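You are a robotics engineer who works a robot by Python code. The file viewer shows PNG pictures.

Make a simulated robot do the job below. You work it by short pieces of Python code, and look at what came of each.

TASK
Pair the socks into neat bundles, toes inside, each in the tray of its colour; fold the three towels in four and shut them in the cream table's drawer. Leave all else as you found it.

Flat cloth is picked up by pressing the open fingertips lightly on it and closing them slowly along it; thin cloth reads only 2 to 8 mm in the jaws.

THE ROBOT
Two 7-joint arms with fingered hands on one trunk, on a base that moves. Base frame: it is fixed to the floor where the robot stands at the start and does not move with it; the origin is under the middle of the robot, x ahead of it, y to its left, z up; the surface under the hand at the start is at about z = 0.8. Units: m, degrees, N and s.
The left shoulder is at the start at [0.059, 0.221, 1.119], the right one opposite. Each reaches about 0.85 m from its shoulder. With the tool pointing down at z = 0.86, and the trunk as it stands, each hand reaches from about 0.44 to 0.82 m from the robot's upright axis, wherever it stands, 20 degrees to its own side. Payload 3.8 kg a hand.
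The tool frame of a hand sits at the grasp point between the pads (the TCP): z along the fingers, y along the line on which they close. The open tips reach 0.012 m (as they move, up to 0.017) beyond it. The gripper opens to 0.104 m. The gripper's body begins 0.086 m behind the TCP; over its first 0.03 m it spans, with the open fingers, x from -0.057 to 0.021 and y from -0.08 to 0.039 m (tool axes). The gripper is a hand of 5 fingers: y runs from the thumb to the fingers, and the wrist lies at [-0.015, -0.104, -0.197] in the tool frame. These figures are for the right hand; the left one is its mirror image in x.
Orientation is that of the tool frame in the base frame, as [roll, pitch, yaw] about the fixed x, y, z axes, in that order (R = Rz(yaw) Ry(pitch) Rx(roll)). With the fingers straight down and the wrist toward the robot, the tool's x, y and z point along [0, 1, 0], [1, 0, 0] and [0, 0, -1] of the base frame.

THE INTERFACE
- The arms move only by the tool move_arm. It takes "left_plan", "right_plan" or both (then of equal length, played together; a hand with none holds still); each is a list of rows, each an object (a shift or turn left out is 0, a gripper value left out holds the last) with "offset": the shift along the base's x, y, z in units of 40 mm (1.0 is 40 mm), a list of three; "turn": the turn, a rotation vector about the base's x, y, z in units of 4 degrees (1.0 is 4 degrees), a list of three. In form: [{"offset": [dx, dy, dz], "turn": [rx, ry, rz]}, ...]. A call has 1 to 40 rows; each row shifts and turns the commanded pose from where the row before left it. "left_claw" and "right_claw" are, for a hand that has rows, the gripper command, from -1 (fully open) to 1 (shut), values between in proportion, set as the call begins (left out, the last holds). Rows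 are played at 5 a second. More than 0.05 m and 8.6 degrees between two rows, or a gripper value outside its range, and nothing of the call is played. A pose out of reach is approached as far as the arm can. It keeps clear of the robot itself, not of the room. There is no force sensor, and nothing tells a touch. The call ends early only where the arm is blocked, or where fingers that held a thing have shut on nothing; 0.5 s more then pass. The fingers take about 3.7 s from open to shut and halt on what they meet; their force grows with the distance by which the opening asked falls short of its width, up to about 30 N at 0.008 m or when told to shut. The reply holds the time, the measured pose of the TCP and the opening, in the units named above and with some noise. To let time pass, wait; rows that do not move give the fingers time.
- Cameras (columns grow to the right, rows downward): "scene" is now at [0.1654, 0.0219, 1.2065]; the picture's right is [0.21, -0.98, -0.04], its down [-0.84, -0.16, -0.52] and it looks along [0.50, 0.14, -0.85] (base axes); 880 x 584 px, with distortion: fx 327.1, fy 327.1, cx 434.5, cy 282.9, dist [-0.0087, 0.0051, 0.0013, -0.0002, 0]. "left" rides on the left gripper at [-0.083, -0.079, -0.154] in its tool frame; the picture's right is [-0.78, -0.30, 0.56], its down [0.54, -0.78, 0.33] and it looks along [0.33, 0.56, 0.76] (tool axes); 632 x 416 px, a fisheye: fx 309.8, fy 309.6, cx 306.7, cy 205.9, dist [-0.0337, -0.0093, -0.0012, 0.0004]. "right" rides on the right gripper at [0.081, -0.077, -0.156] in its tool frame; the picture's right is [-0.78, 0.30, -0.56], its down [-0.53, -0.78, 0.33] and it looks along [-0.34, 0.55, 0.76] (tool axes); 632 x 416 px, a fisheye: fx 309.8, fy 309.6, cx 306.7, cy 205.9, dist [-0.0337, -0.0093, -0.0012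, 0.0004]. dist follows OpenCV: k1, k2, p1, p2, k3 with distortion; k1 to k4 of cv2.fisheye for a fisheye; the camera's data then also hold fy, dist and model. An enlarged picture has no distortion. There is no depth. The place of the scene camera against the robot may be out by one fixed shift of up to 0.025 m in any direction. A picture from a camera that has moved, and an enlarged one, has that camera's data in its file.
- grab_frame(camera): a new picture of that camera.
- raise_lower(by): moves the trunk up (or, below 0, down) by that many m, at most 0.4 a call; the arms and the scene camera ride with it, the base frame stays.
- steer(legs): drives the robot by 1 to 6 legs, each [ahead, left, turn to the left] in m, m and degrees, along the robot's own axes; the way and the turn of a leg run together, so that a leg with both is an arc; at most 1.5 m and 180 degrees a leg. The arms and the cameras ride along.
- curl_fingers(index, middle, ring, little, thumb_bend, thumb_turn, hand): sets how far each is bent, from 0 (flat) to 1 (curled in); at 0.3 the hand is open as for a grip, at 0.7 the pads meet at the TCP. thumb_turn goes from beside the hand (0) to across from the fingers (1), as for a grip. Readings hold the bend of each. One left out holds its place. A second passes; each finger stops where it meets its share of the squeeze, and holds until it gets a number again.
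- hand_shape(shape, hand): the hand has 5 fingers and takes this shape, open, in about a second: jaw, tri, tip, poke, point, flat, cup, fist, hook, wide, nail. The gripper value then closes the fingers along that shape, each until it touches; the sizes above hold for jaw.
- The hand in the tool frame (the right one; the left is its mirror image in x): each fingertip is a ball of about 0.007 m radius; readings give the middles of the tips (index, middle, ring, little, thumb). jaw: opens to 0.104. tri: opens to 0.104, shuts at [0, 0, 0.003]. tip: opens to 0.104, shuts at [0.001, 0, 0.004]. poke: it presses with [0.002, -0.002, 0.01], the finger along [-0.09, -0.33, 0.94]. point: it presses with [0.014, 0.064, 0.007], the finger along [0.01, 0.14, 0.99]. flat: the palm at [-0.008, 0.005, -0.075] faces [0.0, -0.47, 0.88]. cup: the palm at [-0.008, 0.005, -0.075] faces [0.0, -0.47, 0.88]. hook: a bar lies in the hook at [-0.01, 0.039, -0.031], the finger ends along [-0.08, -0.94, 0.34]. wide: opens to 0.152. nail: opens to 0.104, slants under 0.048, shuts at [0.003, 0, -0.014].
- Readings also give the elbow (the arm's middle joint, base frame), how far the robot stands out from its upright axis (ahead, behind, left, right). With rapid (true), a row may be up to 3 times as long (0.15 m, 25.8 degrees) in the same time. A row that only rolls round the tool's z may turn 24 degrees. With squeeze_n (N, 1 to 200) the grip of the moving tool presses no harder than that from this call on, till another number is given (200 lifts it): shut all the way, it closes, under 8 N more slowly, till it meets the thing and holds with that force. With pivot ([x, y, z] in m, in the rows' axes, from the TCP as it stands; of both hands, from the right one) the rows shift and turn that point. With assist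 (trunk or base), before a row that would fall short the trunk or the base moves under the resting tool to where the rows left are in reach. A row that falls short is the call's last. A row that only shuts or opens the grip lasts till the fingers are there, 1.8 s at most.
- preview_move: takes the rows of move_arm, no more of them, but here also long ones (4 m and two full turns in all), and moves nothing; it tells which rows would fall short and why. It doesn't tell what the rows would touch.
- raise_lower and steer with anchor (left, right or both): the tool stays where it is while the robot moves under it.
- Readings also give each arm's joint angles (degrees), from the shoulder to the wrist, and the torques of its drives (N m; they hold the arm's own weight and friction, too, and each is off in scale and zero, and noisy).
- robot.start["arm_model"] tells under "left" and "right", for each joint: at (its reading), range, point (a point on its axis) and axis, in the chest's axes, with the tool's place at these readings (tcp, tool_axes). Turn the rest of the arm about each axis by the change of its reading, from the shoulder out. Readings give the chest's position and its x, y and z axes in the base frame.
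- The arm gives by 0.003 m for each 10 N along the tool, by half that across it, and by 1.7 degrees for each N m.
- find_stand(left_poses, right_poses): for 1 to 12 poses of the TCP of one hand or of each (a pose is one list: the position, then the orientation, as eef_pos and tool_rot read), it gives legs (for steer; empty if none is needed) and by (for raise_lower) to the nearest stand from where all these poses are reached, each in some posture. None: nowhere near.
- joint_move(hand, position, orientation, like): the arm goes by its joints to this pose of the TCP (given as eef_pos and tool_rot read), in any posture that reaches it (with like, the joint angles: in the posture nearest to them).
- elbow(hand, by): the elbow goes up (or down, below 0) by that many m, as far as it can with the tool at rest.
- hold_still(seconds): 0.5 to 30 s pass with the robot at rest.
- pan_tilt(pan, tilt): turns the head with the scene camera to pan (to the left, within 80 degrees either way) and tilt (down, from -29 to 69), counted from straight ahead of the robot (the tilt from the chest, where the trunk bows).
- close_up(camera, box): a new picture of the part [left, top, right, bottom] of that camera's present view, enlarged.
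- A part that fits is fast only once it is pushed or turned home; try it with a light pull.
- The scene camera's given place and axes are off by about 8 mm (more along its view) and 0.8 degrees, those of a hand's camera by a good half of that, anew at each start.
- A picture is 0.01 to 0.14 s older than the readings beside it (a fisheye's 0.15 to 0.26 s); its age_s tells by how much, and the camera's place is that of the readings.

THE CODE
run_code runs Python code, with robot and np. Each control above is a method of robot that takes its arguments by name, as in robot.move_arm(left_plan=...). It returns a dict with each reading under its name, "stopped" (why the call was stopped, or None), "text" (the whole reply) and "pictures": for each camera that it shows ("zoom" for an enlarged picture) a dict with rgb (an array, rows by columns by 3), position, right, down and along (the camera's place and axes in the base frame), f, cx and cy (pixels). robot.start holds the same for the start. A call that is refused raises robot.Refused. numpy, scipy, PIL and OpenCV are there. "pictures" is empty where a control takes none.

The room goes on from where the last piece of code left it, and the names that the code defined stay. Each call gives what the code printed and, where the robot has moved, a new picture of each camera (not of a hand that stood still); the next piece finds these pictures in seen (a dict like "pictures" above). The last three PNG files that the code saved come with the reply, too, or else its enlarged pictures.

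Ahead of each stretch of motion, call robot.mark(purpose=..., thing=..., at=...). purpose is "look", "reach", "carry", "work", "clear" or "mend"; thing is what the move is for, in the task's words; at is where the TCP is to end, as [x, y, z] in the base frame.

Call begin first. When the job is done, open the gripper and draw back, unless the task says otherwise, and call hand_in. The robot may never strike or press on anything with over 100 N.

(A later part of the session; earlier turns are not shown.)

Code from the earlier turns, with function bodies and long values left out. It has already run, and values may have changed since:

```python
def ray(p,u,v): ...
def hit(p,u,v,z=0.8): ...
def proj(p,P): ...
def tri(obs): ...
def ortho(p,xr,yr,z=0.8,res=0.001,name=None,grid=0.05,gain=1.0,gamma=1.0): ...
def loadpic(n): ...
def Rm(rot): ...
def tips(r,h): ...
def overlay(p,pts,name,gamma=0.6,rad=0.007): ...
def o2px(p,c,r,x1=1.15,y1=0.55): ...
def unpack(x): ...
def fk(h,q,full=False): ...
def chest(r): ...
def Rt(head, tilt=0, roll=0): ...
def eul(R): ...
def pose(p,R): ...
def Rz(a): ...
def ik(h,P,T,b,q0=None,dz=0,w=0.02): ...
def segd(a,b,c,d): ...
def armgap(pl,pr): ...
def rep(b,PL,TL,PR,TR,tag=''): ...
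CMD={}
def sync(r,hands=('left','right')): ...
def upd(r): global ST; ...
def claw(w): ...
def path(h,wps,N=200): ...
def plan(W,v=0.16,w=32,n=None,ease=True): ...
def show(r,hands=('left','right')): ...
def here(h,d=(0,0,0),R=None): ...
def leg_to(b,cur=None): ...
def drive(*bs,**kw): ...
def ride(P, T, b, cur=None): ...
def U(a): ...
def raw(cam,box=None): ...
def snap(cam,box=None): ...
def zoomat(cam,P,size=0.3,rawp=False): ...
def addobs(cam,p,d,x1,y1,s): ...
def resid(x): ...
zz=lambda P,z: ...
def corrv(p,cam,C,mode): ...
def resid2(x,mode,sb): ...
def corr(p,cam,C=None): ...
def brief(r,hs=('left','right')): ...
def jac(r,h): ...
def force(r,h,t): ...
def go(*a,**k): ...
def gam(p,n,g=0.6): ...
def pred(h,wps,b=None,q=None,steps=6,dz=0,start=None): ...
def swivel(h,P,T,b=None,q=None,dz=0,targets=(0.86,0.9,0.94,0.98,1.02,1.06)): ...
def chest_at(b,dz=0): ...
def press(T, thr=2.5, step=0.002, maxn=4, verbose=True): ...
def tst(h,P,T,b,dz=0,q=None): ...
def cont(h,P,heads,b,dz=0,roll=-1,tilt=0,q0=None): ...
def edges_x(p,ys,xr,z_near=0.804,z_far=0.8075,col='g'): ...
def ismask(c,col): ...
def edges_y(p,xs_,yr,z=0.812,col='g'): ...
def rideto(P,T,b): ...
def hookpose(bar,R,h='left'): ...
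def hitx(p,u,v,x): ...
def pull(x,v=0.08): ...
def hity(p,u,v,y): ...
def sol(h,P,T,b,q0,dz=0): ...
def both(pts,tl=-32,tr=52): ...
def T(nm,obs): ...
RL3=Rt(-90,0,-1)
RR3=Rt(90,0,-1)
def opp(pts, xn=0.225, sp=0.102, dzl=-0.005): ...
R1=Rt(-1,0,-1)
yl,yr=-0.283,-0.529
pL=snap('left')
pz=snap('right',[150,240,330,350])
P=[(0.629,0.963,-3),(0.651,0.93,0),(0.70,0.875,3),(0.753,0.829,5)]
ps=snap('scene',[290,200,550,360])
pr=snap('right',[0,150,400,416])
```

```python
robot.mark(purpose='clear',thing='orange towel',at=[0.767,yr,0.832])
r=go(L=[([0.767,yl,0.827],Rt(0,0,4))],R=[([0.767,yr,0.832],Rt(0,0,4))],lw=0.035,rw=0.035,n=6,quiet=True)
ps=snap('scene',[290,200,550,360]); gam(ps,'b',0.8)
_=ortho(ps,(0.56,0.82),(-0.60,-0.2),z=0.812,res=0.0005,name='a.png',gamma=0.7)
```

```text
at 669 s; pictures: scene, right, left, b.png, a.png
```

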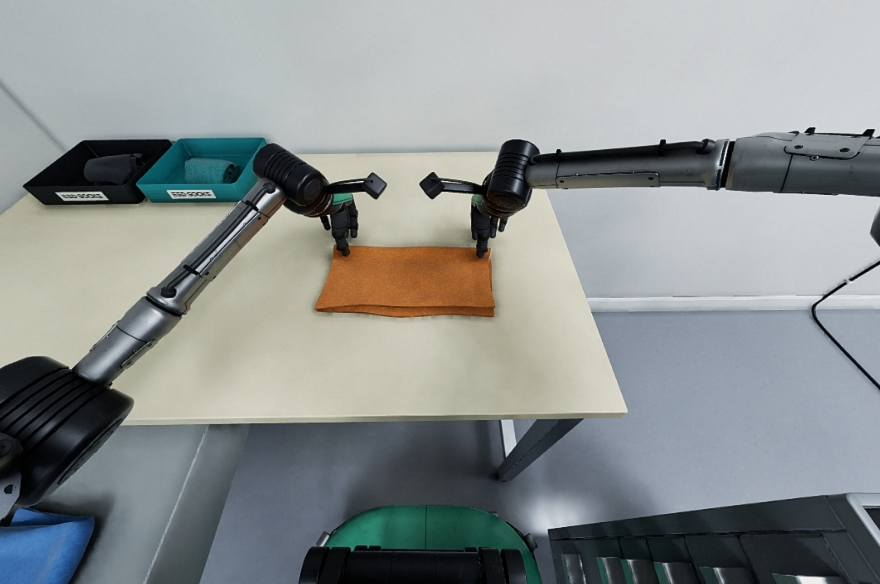

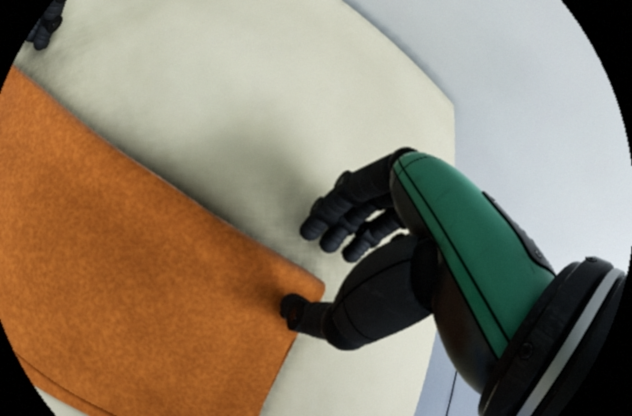

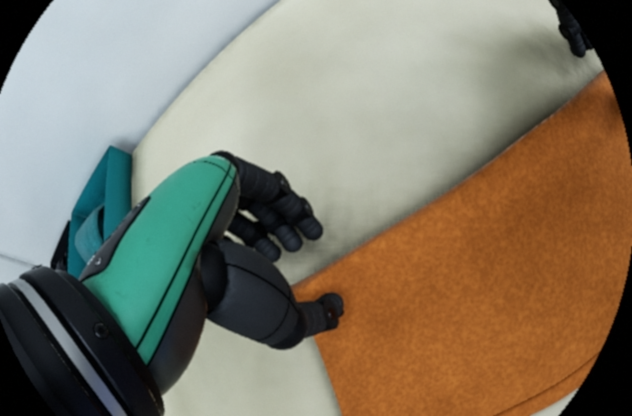

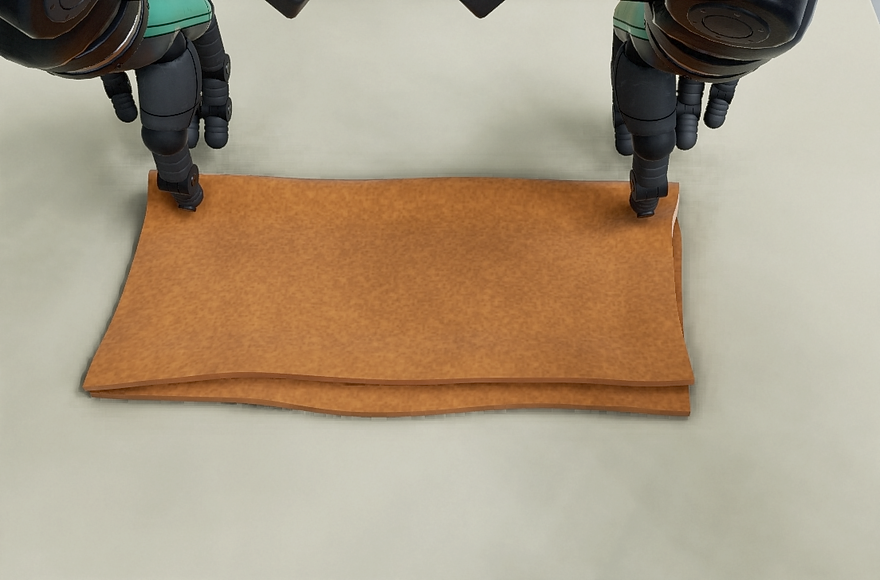

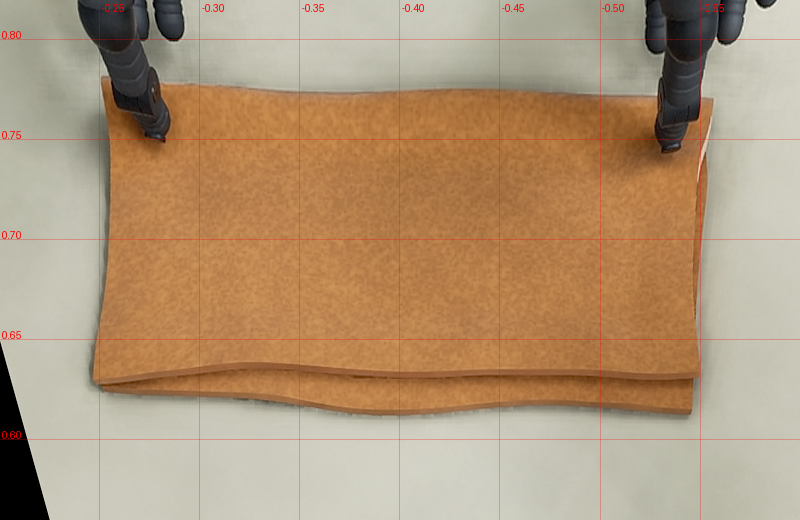

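```python
RL2=Rt(-90.5,0,-1);RR2=Rt(89.5,0,-1)
PL=np.array([0.751,-0.390]);PR=np.array([0.652,-0.3925])
WL=[([0.768,yl,0.853],Rt(-3,0,2)),([0.763,-0.30,0.88],Rt(-45,0,0)),([0.752,-0.378,0.865],Rt(-88,0,-1)),([*PL,0.836],RL2)]
WR=[([0.766,yr,0.858],Rt(3,0,2)),([0.705,-0.505,0.885],Rt(45,0,0)),([0.653,-0.408,0.87],Rt(87,0,-1)),([*PR,0.841],RR2)]
r=go(L=WL+[([*PL,0.812],RL2)],R=WR+[([*PR,0.818],RR2)],w=42,dry=True)
if 'every row is in reach' in r['text']:
    robot.mark(purpose='reach',thing='orange towel',at=[0.652,-0.3925,0.818])
    r=go(L=WL,R=WR,w=42,v=0.18,lw=0.049,rw=0.049,quiet=True)
    _=ortho(snap('scene',[290,200,550,360]),(0.56,0.82),(-0.60,-0.2),z=0.812,res=0.0005,name='a.png',gamma=0.7)
    _=ortho(snap('left'),(0.56,0.82),(-0.60,-0.2),z=0.812,res=0.0005,name='b.png',gamma=0.7)
    _=ortho(snap('right'),(0.56,0.82),(-0.60,-0.2),z=0.812,res=0.0005,name='c.png',gamma=0.7)
```

```text
15 rows; every row is in reach
left fingertips at the last pose, as now bent (base frame): [[0.746, -0.414, 0.808], [0.763, -0.414, 0.809], [0.779, -0.414, 0.812], [0.794, -0.416, 0.824], [0.752, -0.363, 0.808]]
right fingertips at the last pose, as now bent (base frame): [[0.647, -0.367, 0.814], [0.664, -0.367, 0.814], [0.68, -0.367, 0.818], [0.695, -0.365, 0.831], [0.653, -0.418, 0.814]]
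at 672 s; pictures: scene, right, left, a.png, b.png, c.png
```

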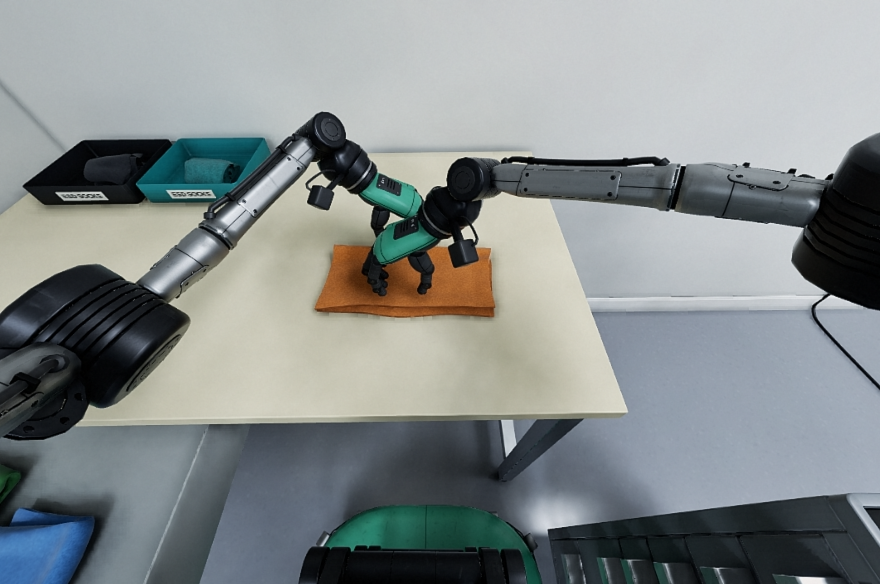

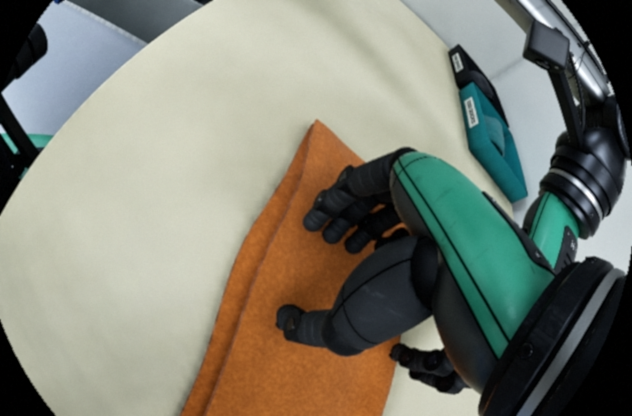

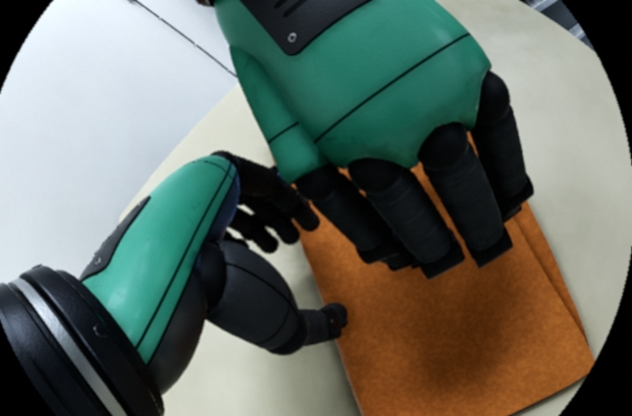

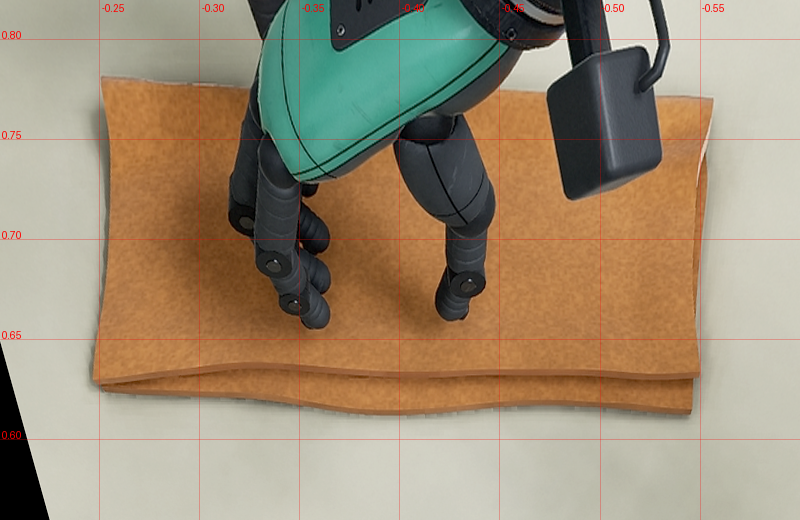

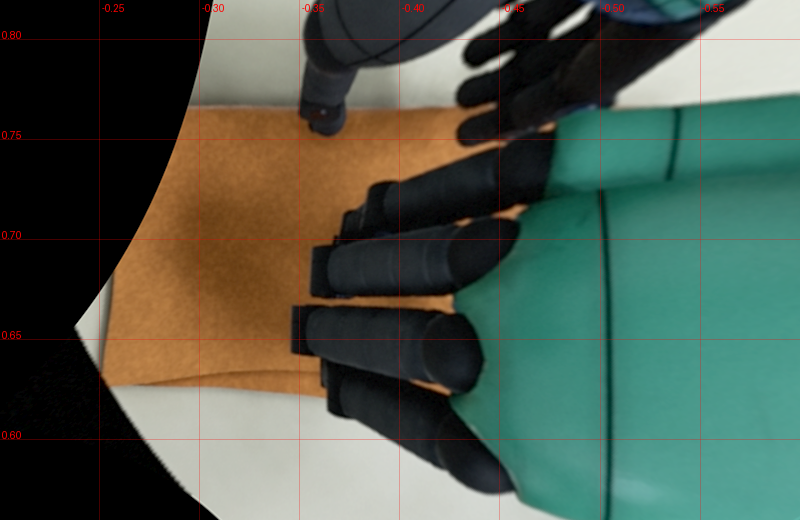

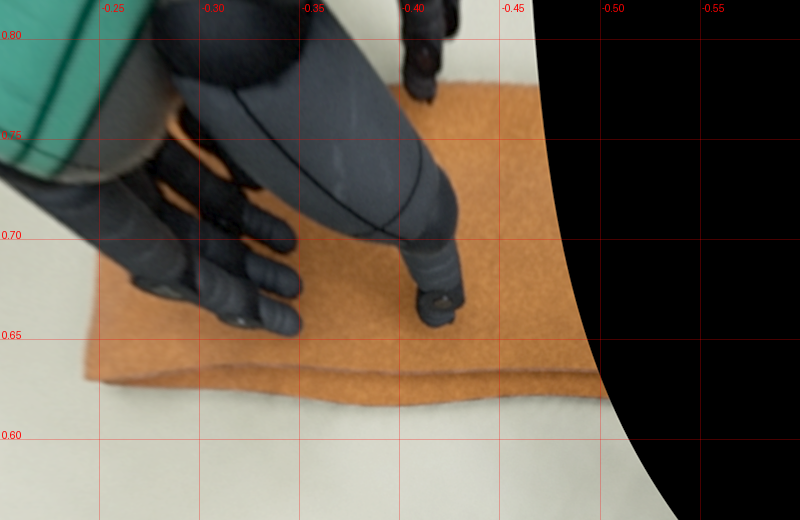

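```python
PL=np.array([0.748,-0.390]);PR=np.array([0.652,-0.3915])
r=press({'left':([*PL,0.813],RL2),'right':([*PR,0.8183],RR2)},thr=2.8,maxn=2)
if not r['stopped']:
    r=go(L=[here('left',[0,0,0.0007])],R=[here('right',[0,0,0.0])],lw=0,rw=0,n=12,quiet=True)
brief(r,['left','right'])
pl=snap('left',[200,150,450,400]); gam(pl,'b',0.6)
pr=snap('right',[180,150,430,400]); gam(pr,'c',0.6)
_=ortho(snap('scene',[290,200,550,360]),(0.56,0.82),(-0.60,-0.2),z=0.812,res=0.0005,name='a.png',gamma=0.7)
```

```text
press {'left': (0.813, 7.1, 3.1), 'right': (0.8183, 5.4, 2.5)}
l cmdz 0.8137 z 0.8174 rot [-0.3 -0.3  0.1] w 0.0 tq [13.1, 1.73, 2.0, 3.68, -0.29, 0.1, -0.04] tipz [0.005, 0.0049, 0.0001, -0.0118, 0.0029]
r cmdz 0.8183 z 0.8215 rot [ 0.2 -0.1 -0.2] w 0.0 tq [13.49, -0.77, 4.58, 3.23, 0.27, -0.64, -0.02] tipz [0.0048, 0.0049, 0.0009, -0.0117, 0.0028]
at 678 s; pictures: scene, right, left, b.png, c.png, a.png
```

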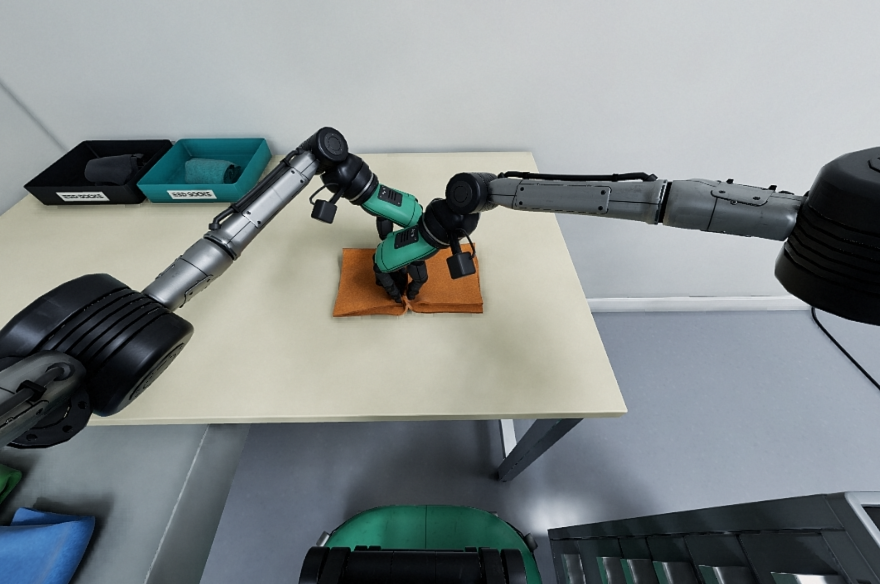

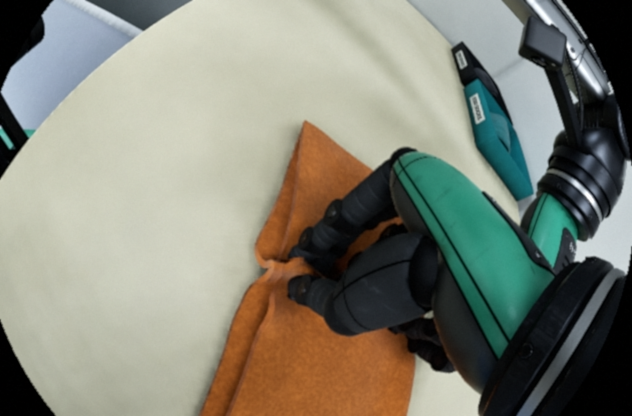

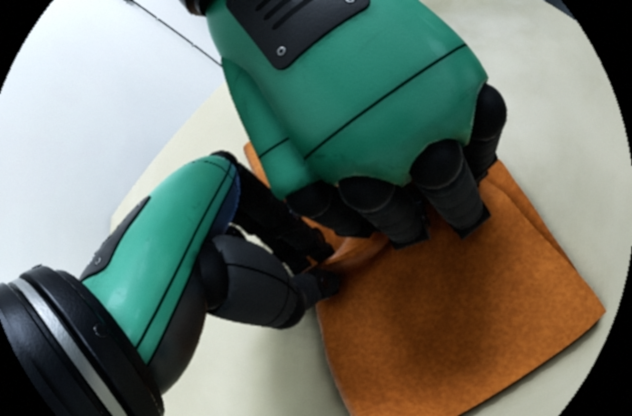

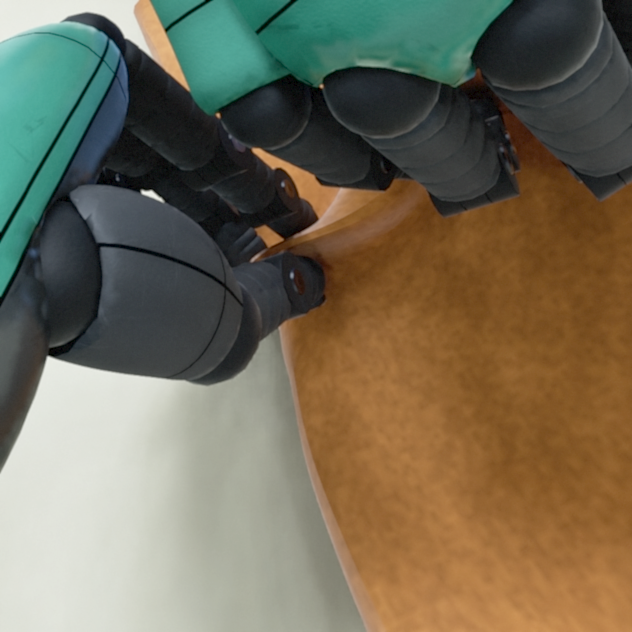

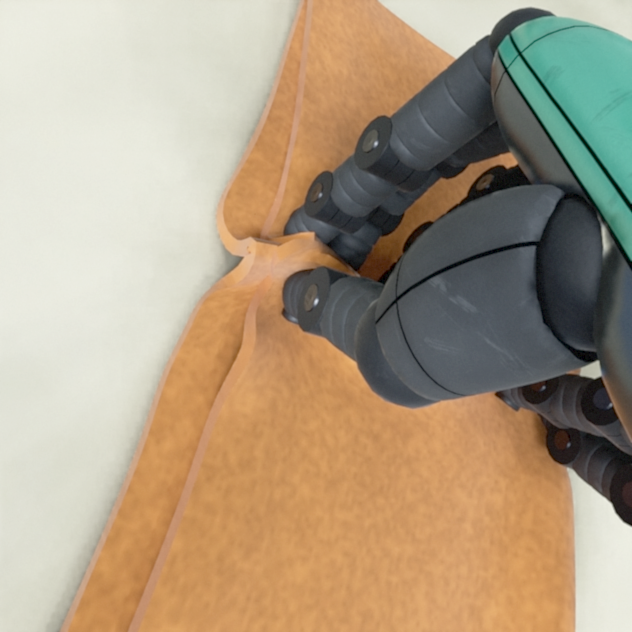

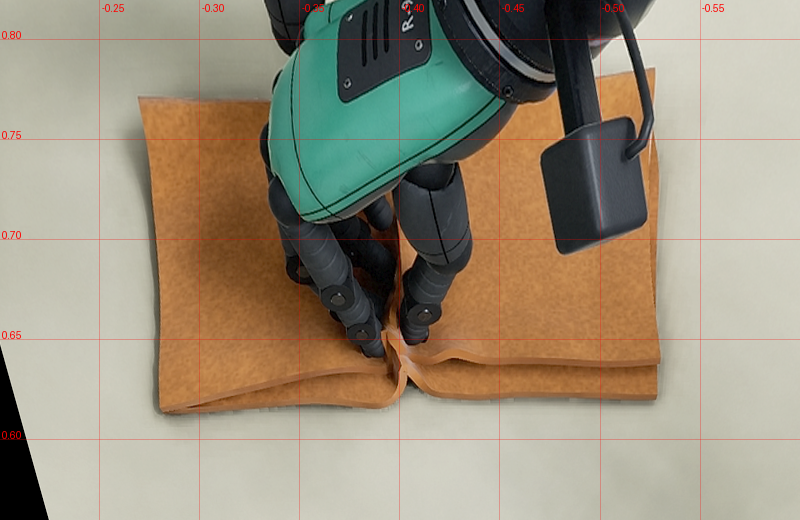

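```python
robot.mark(purpose='work',thing='orange towel',at=[0.64,-0.395,0.995])
r=go(L=[([0.748,-0.390,0.86],RL2),([0.738,-0.395,0.99],RL3)],R=[([0.651,-0.3915,0.865],RR2),([0.640,-0.395,0.995],RR3)],v=0.10)
ps=snap('scene',[290,170,510,340]); gam(ps,'a',0.7)
pl=snap('left',[230,170,530,416]); gam(pl,'b',0.6)
pr=snap('right',[130,170,430,416]); gam(pr,'c',0.6)
```

```text
t 680.8 stopped None base [0.1701, -0.426, -0.1] chest [0.1737, -0.4263, 1.1726]
  left [0.738, -0.3933, 0.989] err mm [ 0.   1.7 -1. ] deg [ 0.  -0.  -0.1] w 0.0 elb [0.4809, -0.147, 1.0621] q [70.5, 15.2, -38.5, 68.8, 77.9, -93.1, -50.8]
     tq [18.22, 0.33, 5.45, 4.51, 0.32, 0.64, 0.01] bend [0.66, 0.7, 0.72, 0.72, 0.68, 1.0] tipz [0.9841 0.9831 0.9889 1.0008 0.985 ]
  right [0.6408, -0.3943, 0.9947] err mm [ 0.8  0.7 -0.3] deg [ 0.1 -0.   0. ] w 0.0 elb [0.475, -0.7771, 1.1981] q [104.0, 32.0, -95.3, 94.1, 116.8, -55.3, -35.2]
     tq [16.37, -0.87, 8.22, 1.52, 0.7, -0.08, -0.03] bend [0.69, 0.7, 0.71, 0.72, 0.66, 1.0] tipz [0.99   0.9894 0.9934 1.0064 0.9917]
at 682 s; pictures: scene, right, left, a.png, b.png, c.png
```

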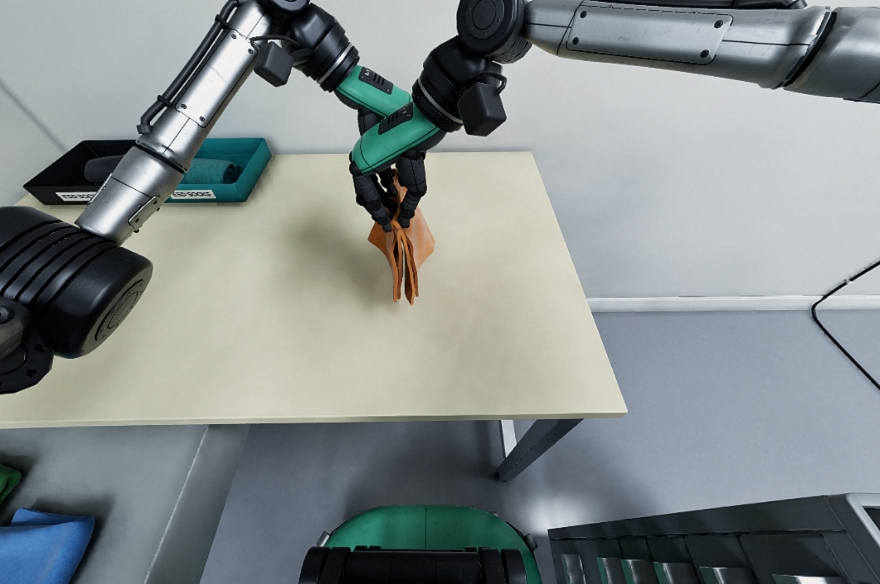

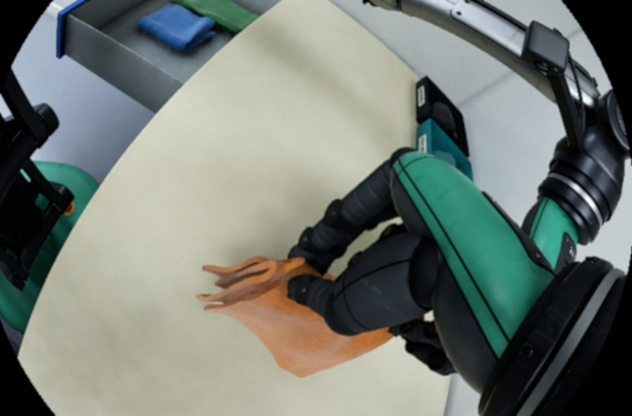

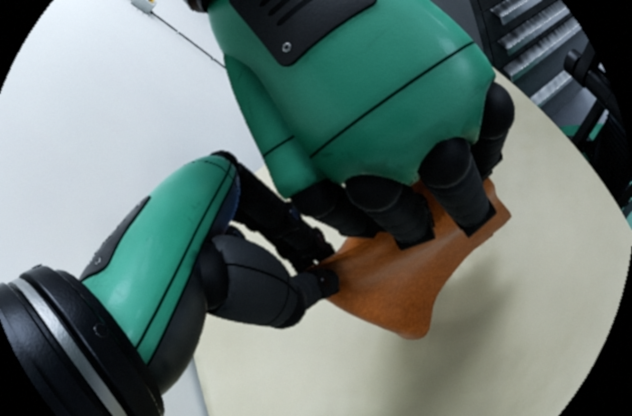

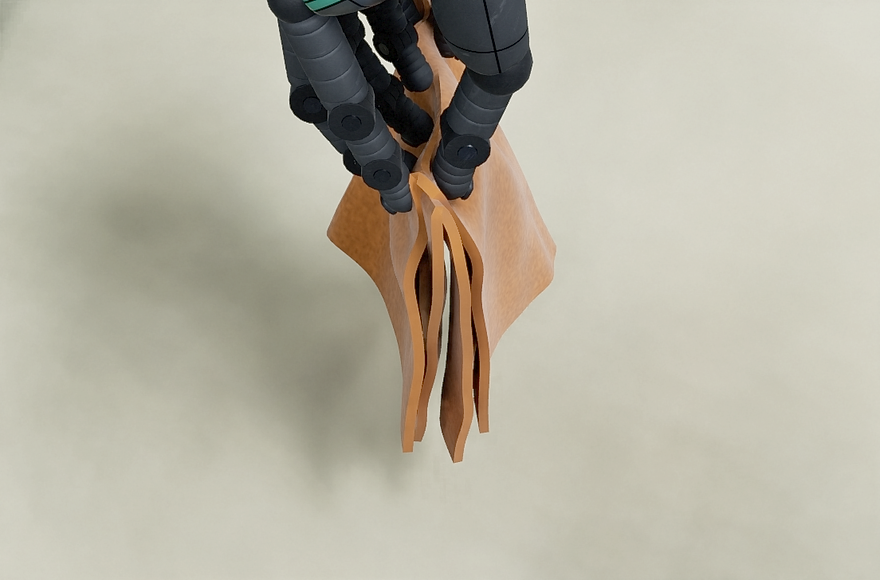

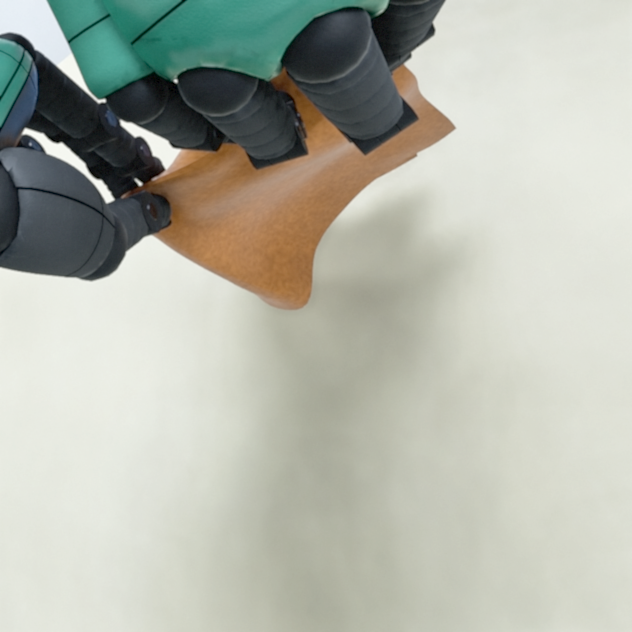

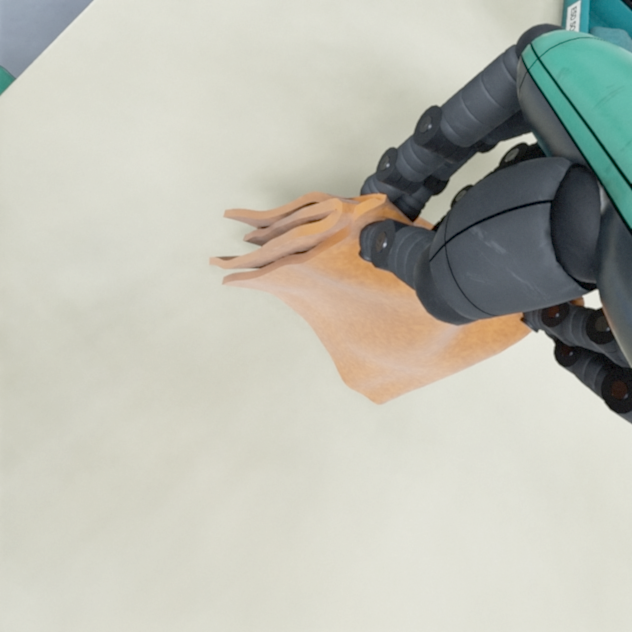

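```python
T('left outer corner',[(ps,407,451),(pl,455,127),(pr,224,214)])
T('right inner corner',[(ps,458,461),(pr,210,261)])
T('right outer corner',[(ps,484,432),(pr,223,281)])
T('left spine end',[(ps,328,235),(pl,302,308)])
T('right spine end',[(ps,556,250),(pr,380,404)])
BD=(-0.19,-0.08,0)
WL,WR=opp([(0.06,0.93,10),(0.10,0.84,18),(0.085,0.81,18),(0.04,0.79,14),(-0.015,0.75,0),(-0.07,0.694,-15)],xn=0.235,sp=0.098,dzl=-0.005)
sl=rideto(*CMD['left'],BD);sr=rideto(*CMD['right'],BD)
pred('left',WL,b=BD,start=sl);pred('right',WR,b=BD,start=sr)
robot.mark(purpose='carry',thing='orange towel',at=[0.28,-0.05,0.995])
r=drive((-0.16,-0.42,0),BD)
ps=snap('scene',[160,160,560,430]); gam(ps,'a',0.7)
```

```text
left outer corner [ 0.603 -0.386  0.871] [3.5 1.8 3.9]
right inner corner [ 0.617 -0.405  0.839] [3.8 3.8]
right outer corner [ 0.628 -0.416  0.849] [2.1 2.1]
left spine end [ 0.719 -0.335  0.887] [1.2 1.2]
right spine end [ 0.772 -0.445  0.825] [1.4 1.4]
left [0.333 0.058 0.925] err 0.0 q [ 59.  31. -39.  85.  77. -96. -52.] elbow [0.073 0.275 1.028] minz 1.028
left [0.333 0.098 0.835] err 0.0 q [ 54.  33. -44.  82.  69. -91. -58.] elbow [0.055 0.283 1.01 ] minz 1.010
left [0.333 0.083 0.805] err 0.0 q [ 52.  31. -45.  79.  67. -87. -59.] elbow [0.054 0.272 1.   ] minz 1.000
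left [0.333 0.038 0.785] err 0.0 q [ 51.  26. -46.  76.  67. -83. -58.] elbow [0.058 0.25  0.989] minz 0.989
left [ 0.333 -0.017  0.745] err 0.0 q [ 46.  20. -42.  68.  74. -73. -68.] elbow [0.048 0.224 0.965] minz 0.965
left [ 0.333 -0.072  0.689] err 0.0 q [ 44.  10. -37.  47.  84. -67. -90.] elbow [0.048 0.172 0.951] minz 0.951
right [0.235 0.06  0.93 ] err 0.0 q [ 96.  22. -99.  96. 108. -35. -27.] elbow [ 0.135 -0.384  1.159] minz 1.159
right [0.235 0.1   0.84 ] err 0.0 q [ 79.  17. -98.  86. 109. -26. -42.] elbow [ 0.127 -0.356  1.078] minz 1.078
right [0.235 0.085 0.81 ] err 0.0 q [ 75.  18. -97.  84. 110. -26. -48.] elbow [ 0.118 -0.364  1.059] minz 1.059
right [0.235 0.04  0.79 ] err 0.0 q [ 76.  23. -99.  88. 109. -27. -48.] elbow [ 0.113 -0.39   1.064] minz 1.059
right [ 0.235 -0.015  0.75 ] err 0.0 q [  82.   23. -109.   88.  101.  -31.  -37.] elbow [ 0.122 -0.39   1.089] minz 1.069
right [ 0.235 -0.07   0.694] err 0.0 q [  84.   19. -118.   83.   94.  -36.  -29.] elbow [ 0.128 -0.37   1.092] minz 1.091
t 686.4 stopped None base [-0.1937, -0.0784, -0.2] chest [-0.1893, -0.0789, 1.1726]
  left [0.375, -0.0468, 0.9896] err mm [0. 0. 0.] deg [0. 0. 0.] w 0.0 elb [0.118, 0.2001, 1.062] q [70.5, 15.2, -38.5, 68.7, 77.9, -93.1, -50.8]
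     tq [17.53, 0.91, 5.19, 4.71, 0.29, 0.71, -0.04] bend [0.66, 0.7, 0.72, 0.72, 0.68, 1.0] tipz [0.9847 0.9837 0.9895 1.0014 0.9871]
  right [0.2781, -0.0479, 0.9946] err mm [0. 0. 0.] deg [0. 0. 0.] w 0.0 elb [0.111, -0.431, 1.1978] q [103.9, 32.0, -95.3, 94.1, 116.9, -55.4, -35.3]
     tq [16.67, -0.71, 8.12, 1.66, 0.59, -0.01, -0.01] bend [0.69, 0.7, 0.71, 0.72, 0.66, 1.0] tipz [0.9899 0.9893 0.9933 1.0062 0.9916]
at 686 s; pictures: scene, right, left, a.png
```

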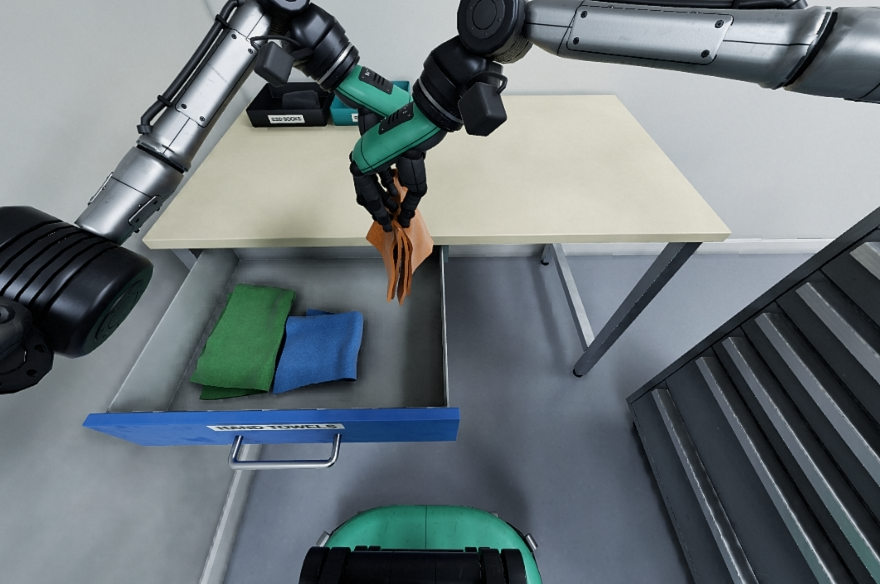

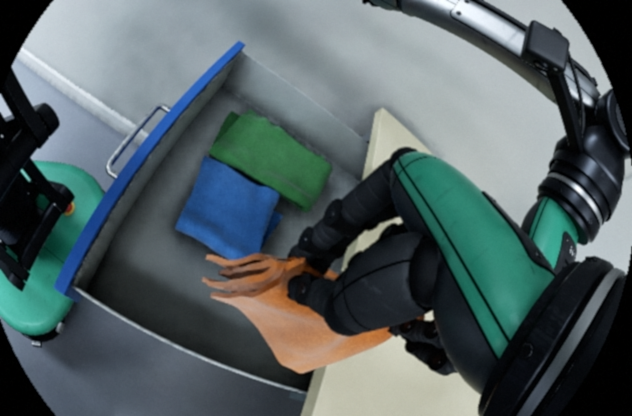

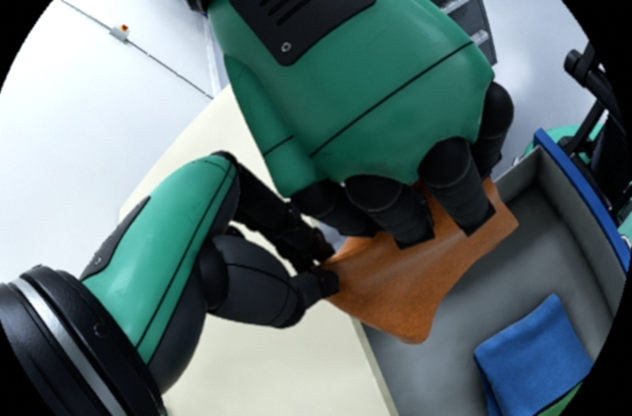

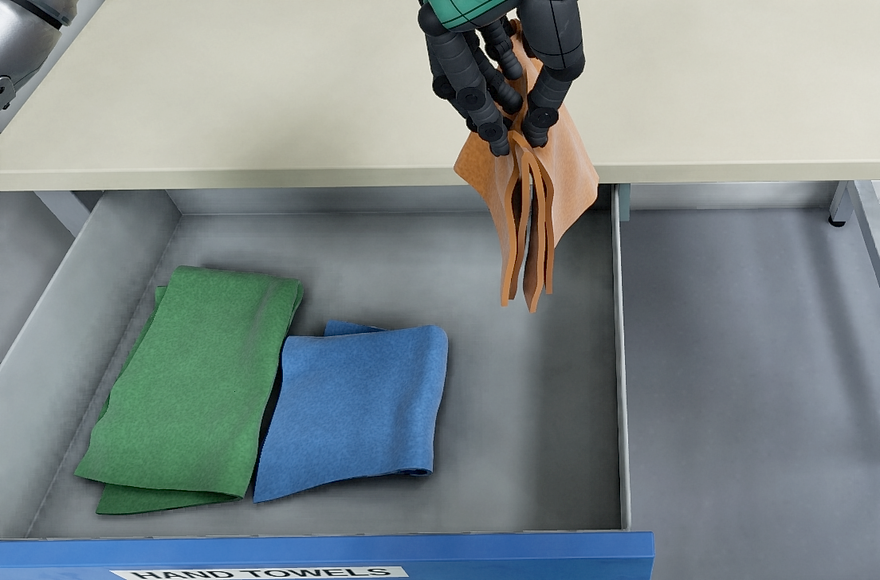

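```python
print('right wall inner top',np.round(hit(ps,622,528,0.763),3),np.round(hit(ps,612,200,0.763),3),'blue edge',np.round(hit(ps,433,470,0.67),3),np.round(hit(ps,448,340,0.675),3),'front',np.round(hit(ps,450,534,0.763),3),'table edge',np.round(hit(ps,400,168,0.803),3))
def opp2(pts,xn=0.235): 
    return ([([xn+0.098,y,z-0.005],Rt(-90,0,-1+a)) for y,z,a in pts],[([xn,y,z],Rt(90,0,-1-a)) for y,z,a in pts])
WL,WR=opp2([(0.02,0.965,6),(0.075,0.90,13),(0.088,0.85,18)])
WL[0][0][0]+=0.02;WR[0][0][0]+=0.02
robot.mark(purpose='carry',thing='orange towel',at=[0.235,0.088,0.85])
r=go(L=WL,R=WR,v=0.14)
ps=snap('scene',[240,230,460,410]); gam(ps,'a',0.6)
pl=snap('left',[230,170,530,416]); gam(pl,'b',0.6)
pr=snap('right',[130,170,430,416]); gam(pr,'c',0.6)
```

```text
right wall inner top [ 0.123 -0.117  0.763] [ 0.443 -0.113  0.763] blue edge [0.203 0.047 0.67 ] [0.335 0.051 0.675] front [0.119 0.005 0.763] table edge [0.447 0.089 0.803]
t 688.9 stopped None base [-0.1937, -0.0784, -0.2] chest [-0.1891, -0.0797, 1.1725]
  left [0.3324, 0.0874, 0.8444] err mm [-0.6 -0.6 -0.6] deg [-0.2  0.3  0.1] w 0.0 elb [0.058, 0.2772, 1.0111] q [54.9, 31.7, -43.3, 81.7, 69.1, -91.8, -56.8]
     tq [15.86, 3.15, 6.7, 4.5, -0.16, 0.77, -0.13] bend [0.67, 0.7, 0.72, 0.72, 0.68, 1.0] tipz [0.838  0.8387 0.8442 0.8548 0.8441]
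  right [0.236, 0.0872, 0.8503] err mm [ 1.  -0.8  0.3] deg [-0.2 -0.3  0.1] w 0.0 elb [0.1231, -0.3681, 1.0847] q [80.7, 18.9, -97.5, 87.9, 109.6, -27.0, -42.6]
     tq [14.92, -1.86, 7.27, 5.41, 0.49, 0.06, 0.0] bend [0.67, 0.68, 0.71, 0.72, 0.67, 1.0] tipz [0.8473 0.8463 0.8499 0.8622 0.8437]
at 690 s; pictures: scene, right, left, a.png, b.png, c.png
```

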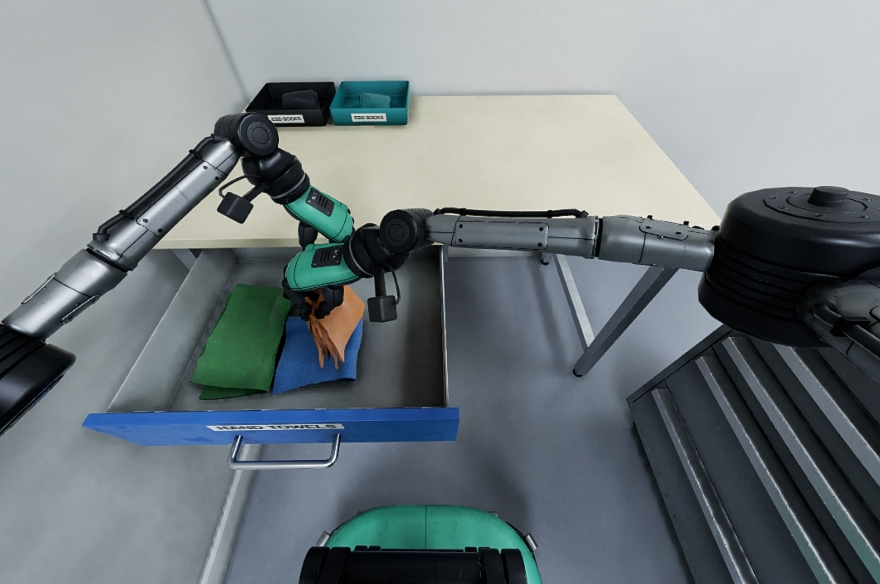

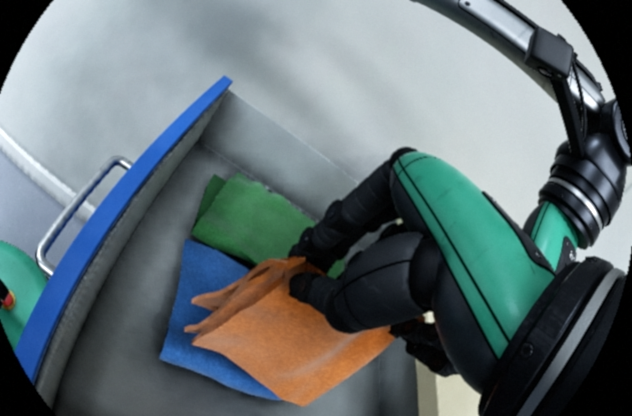

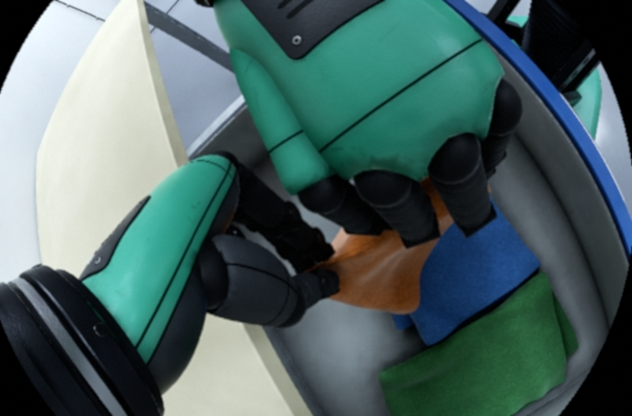

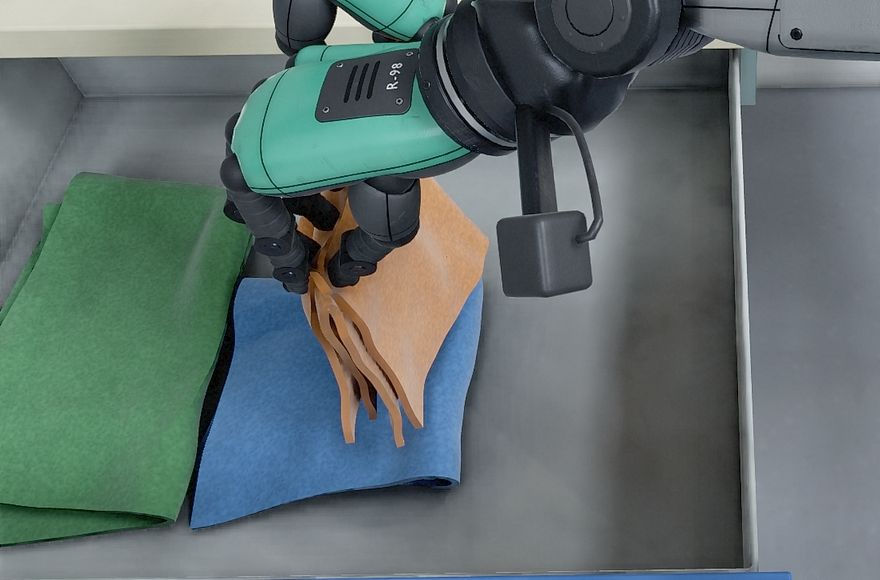

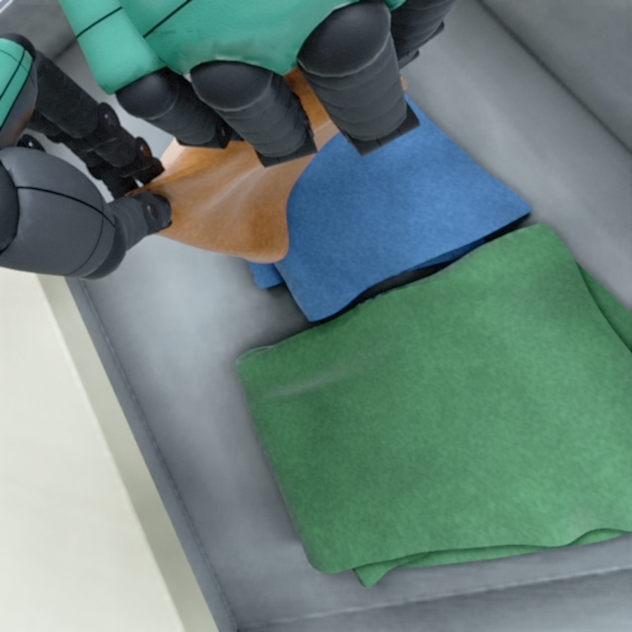

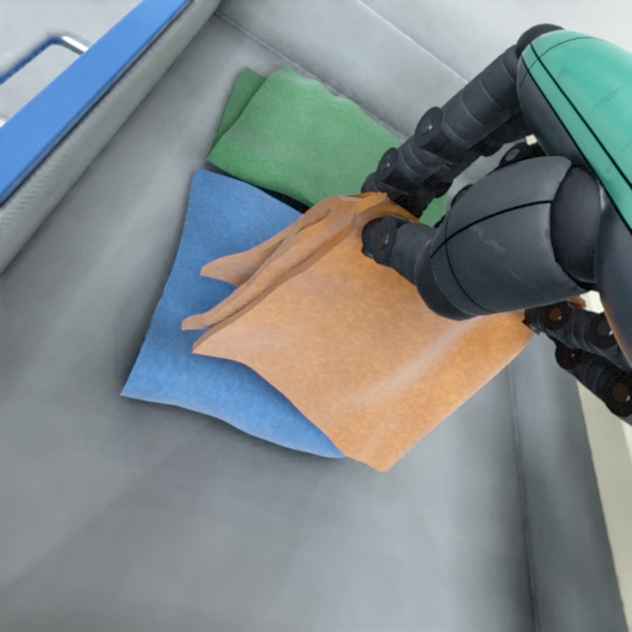

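```python
T('left outer corner',[(ps,349,442),(pr,202,271)])
T('right inner corner',[(ps,400,446),(pr,183,325)])
T('right outer corner',[(ps,419,427),(pr,193,349)])
T('right spine end',[(ps,488,240),(pr,383,471)])
print('left spine end',[np.round(hit(pl,275,262,z),3) for z in (0.71,0.72,0.73)])
# outline of the right thumb/hand body in the tool frame (y,z), from the pictures and the given spans
outline=np.array([(-0.016,0.006),(-0.028,-0.015),(-0.045,-0.04),(-0.062,-0.07),(-0.08,-0.10),(-0.085,-0.116),(-0.125,-0.16),(-0.15,-0.197)])
for a,y,z in [(18,0.04,0.79),(8,-0.01,0.755),(-5,-0.045,0.722),(-12,-0.06,0.70),(-15,-0.068,0.694)]:
    R=Rt(90,0,-1-a);P=np.array([0.235,y,z])+np.c_[np.zeros(len(outline)),outline]@R.T
    print(a,y,z,[(round(p[1],3),round(p[2],3)) for p in P])
```

```text
left outer corner [0.206 0.101 0.719] [1.1 1.1]
right inner corner [0.213 0.08  0.697] [1.6 1.6]
right outer corner [0.223 0.069 0.701] [1.3 1.3]
right spine end [0.3   0.025 0.777] [0. 0.]
left spine end [array([0.325, 0.158, 0.71 ]), array([0.323, 0.156, 0.72 ]), array([0.321, 0.155, 0.73 ])]
18 0.04 0.79 [(np.float64(0.027), np.float64(0.779)), (np.float64(0.009), np.float64(0.795)), (np.float64(-0.016), np.float64(0.813)), (np.float64(-0.041), np.float64(0.836)), (np.float64(-0.068), np.float64(0.859)), (np.float64(-0.078), np.float64(0.872)), (np.float64(-0.13), np.float64(0.901)), (np.float64(-0.166), np.float64(0.927))]
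8 -0.01 0.755 [(np.float64(-0.025), np.float64(0.747)), (np.float64(-0.04), np.float64(0.765)), (np.float64(-0.061), np.float64(0.787)), (np.float64(-0.082), np.float64(0.814)), (np.float64(-0.105), np.float64(0.841)), (np.float64(-0.112), np.float64(0.856)), (np.float64(-0.158), np.float64(0.893)), (np.float64(-0.189), np.float64(0.926))]
-5 -0.045 0.722 [(np.float64(-0.061), np.float64(0.717)), (np.float64(-0.072), np.float64(0.739)), (np.float64(-0.087), np.float64(0.765)), (np.float64(-0.102), np.float64(0.796)), (np.float64(-0.118), np.float64(0.827)), (np.float64(-0.122), np.float64(0.844)), (np.float64(-0.159), np.float64(0.89)), (np.float64(-0.181), np.float64(0.929))]
-12 -0.06 0.7 [(np.float64(-0.077), np.float64(0.697)), (np.float64(-0.085), np.float64(0.72)), (np.float64(-0.097), np.float64(0.748)), (np.float64(-0.108), np.float64(0.781)), (np.float64(-0.119), np.float64(0.813)), (np.float64(-0.121), np.float64(0.83)), (np.float64(-0.152), np.float64(0.881)), (np.float64(-0.17), np.float64(0.922))]
-15 -0.068 0.694 [(np.float64(-0.085), np.float64(0.692)), (np.float64(-0.092), np.float64(0.715)), (np.float64(-0.102), np.float64(0.744)), (np.float64(-0.111), np.float64(0.777)), (np.float64(-0.121), np.float64(0.81)), (np.float64(-0.122), np.float64(0.827)), (np.float64(-0.151), np.float64(0.879)), (np.float64(-0.166), np.float64(0.921))]
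at 690 s; pictures: none, as the robot has not moved
```

```python
WL,WR=opp2([(0.128,0.848,19),(0.131,0.829,19),(0.085,0.825,18),(0.035,0.814,14)],xn=0.222)
robot.mark(purpose='work',thing='orange towel',at=[0.222,0.035,0.814])
r=go(L=WL,R=WR,v=0.07)
ps=snap('scene',[260,240,470,410]); gam(ps,'a',0.6)
pl=snap('left',[230,170,530,416]); gam(pl,'b',0.6)
pr=snap('right',[130,170,430,416]); gam(pr,'c',0.6)
```

```text
t 692.8 stopped None base [-0.1937, -0.0784, -0.2] chest [-0.189, -0.0796, 1.1721]
  left [0.3192, 0.0343, 0.8082] err mm [-0.8 -0.7 -0.8] deg [0.1 0.  0.2] w 0.0 elb [0.0519, 0.2581, 0.9881] q [50.6, 27.6, -44.6, 82.4, 66.8, -85.9, -54.5]
     tq [15.56, 2.32, 6.64, 5.14, -0.02, 0.8, -0.07] bend [0.67, 0.7, 0.72, 0.72, 0.68, 1.0] tipz [0.802  0.8028 0.8081 0.8192 0.8071]
  right [0.2222, 0.0345, 0.8144] err mm [ 0.2 -0.5  0.4] deg [-0.   0.1  0.1] w 0.0 elb [0.112, -0.403, 1.083] q [80.2, 26.0, -101.4, 93.5, 107.9, -26.4, -43.4]
     tq [14.91, -1.35, 6.53, 5.43, 0.45, -0.05, 0.08] bend [0.67, 0.68, 0.71, 0.72, 0.67, 1.0] tipz [0.8105 0.8089 0.8136 0.8258 0.8081]
at 693 s; pictures: scene, right, left, a.png, b.png, c.png
```

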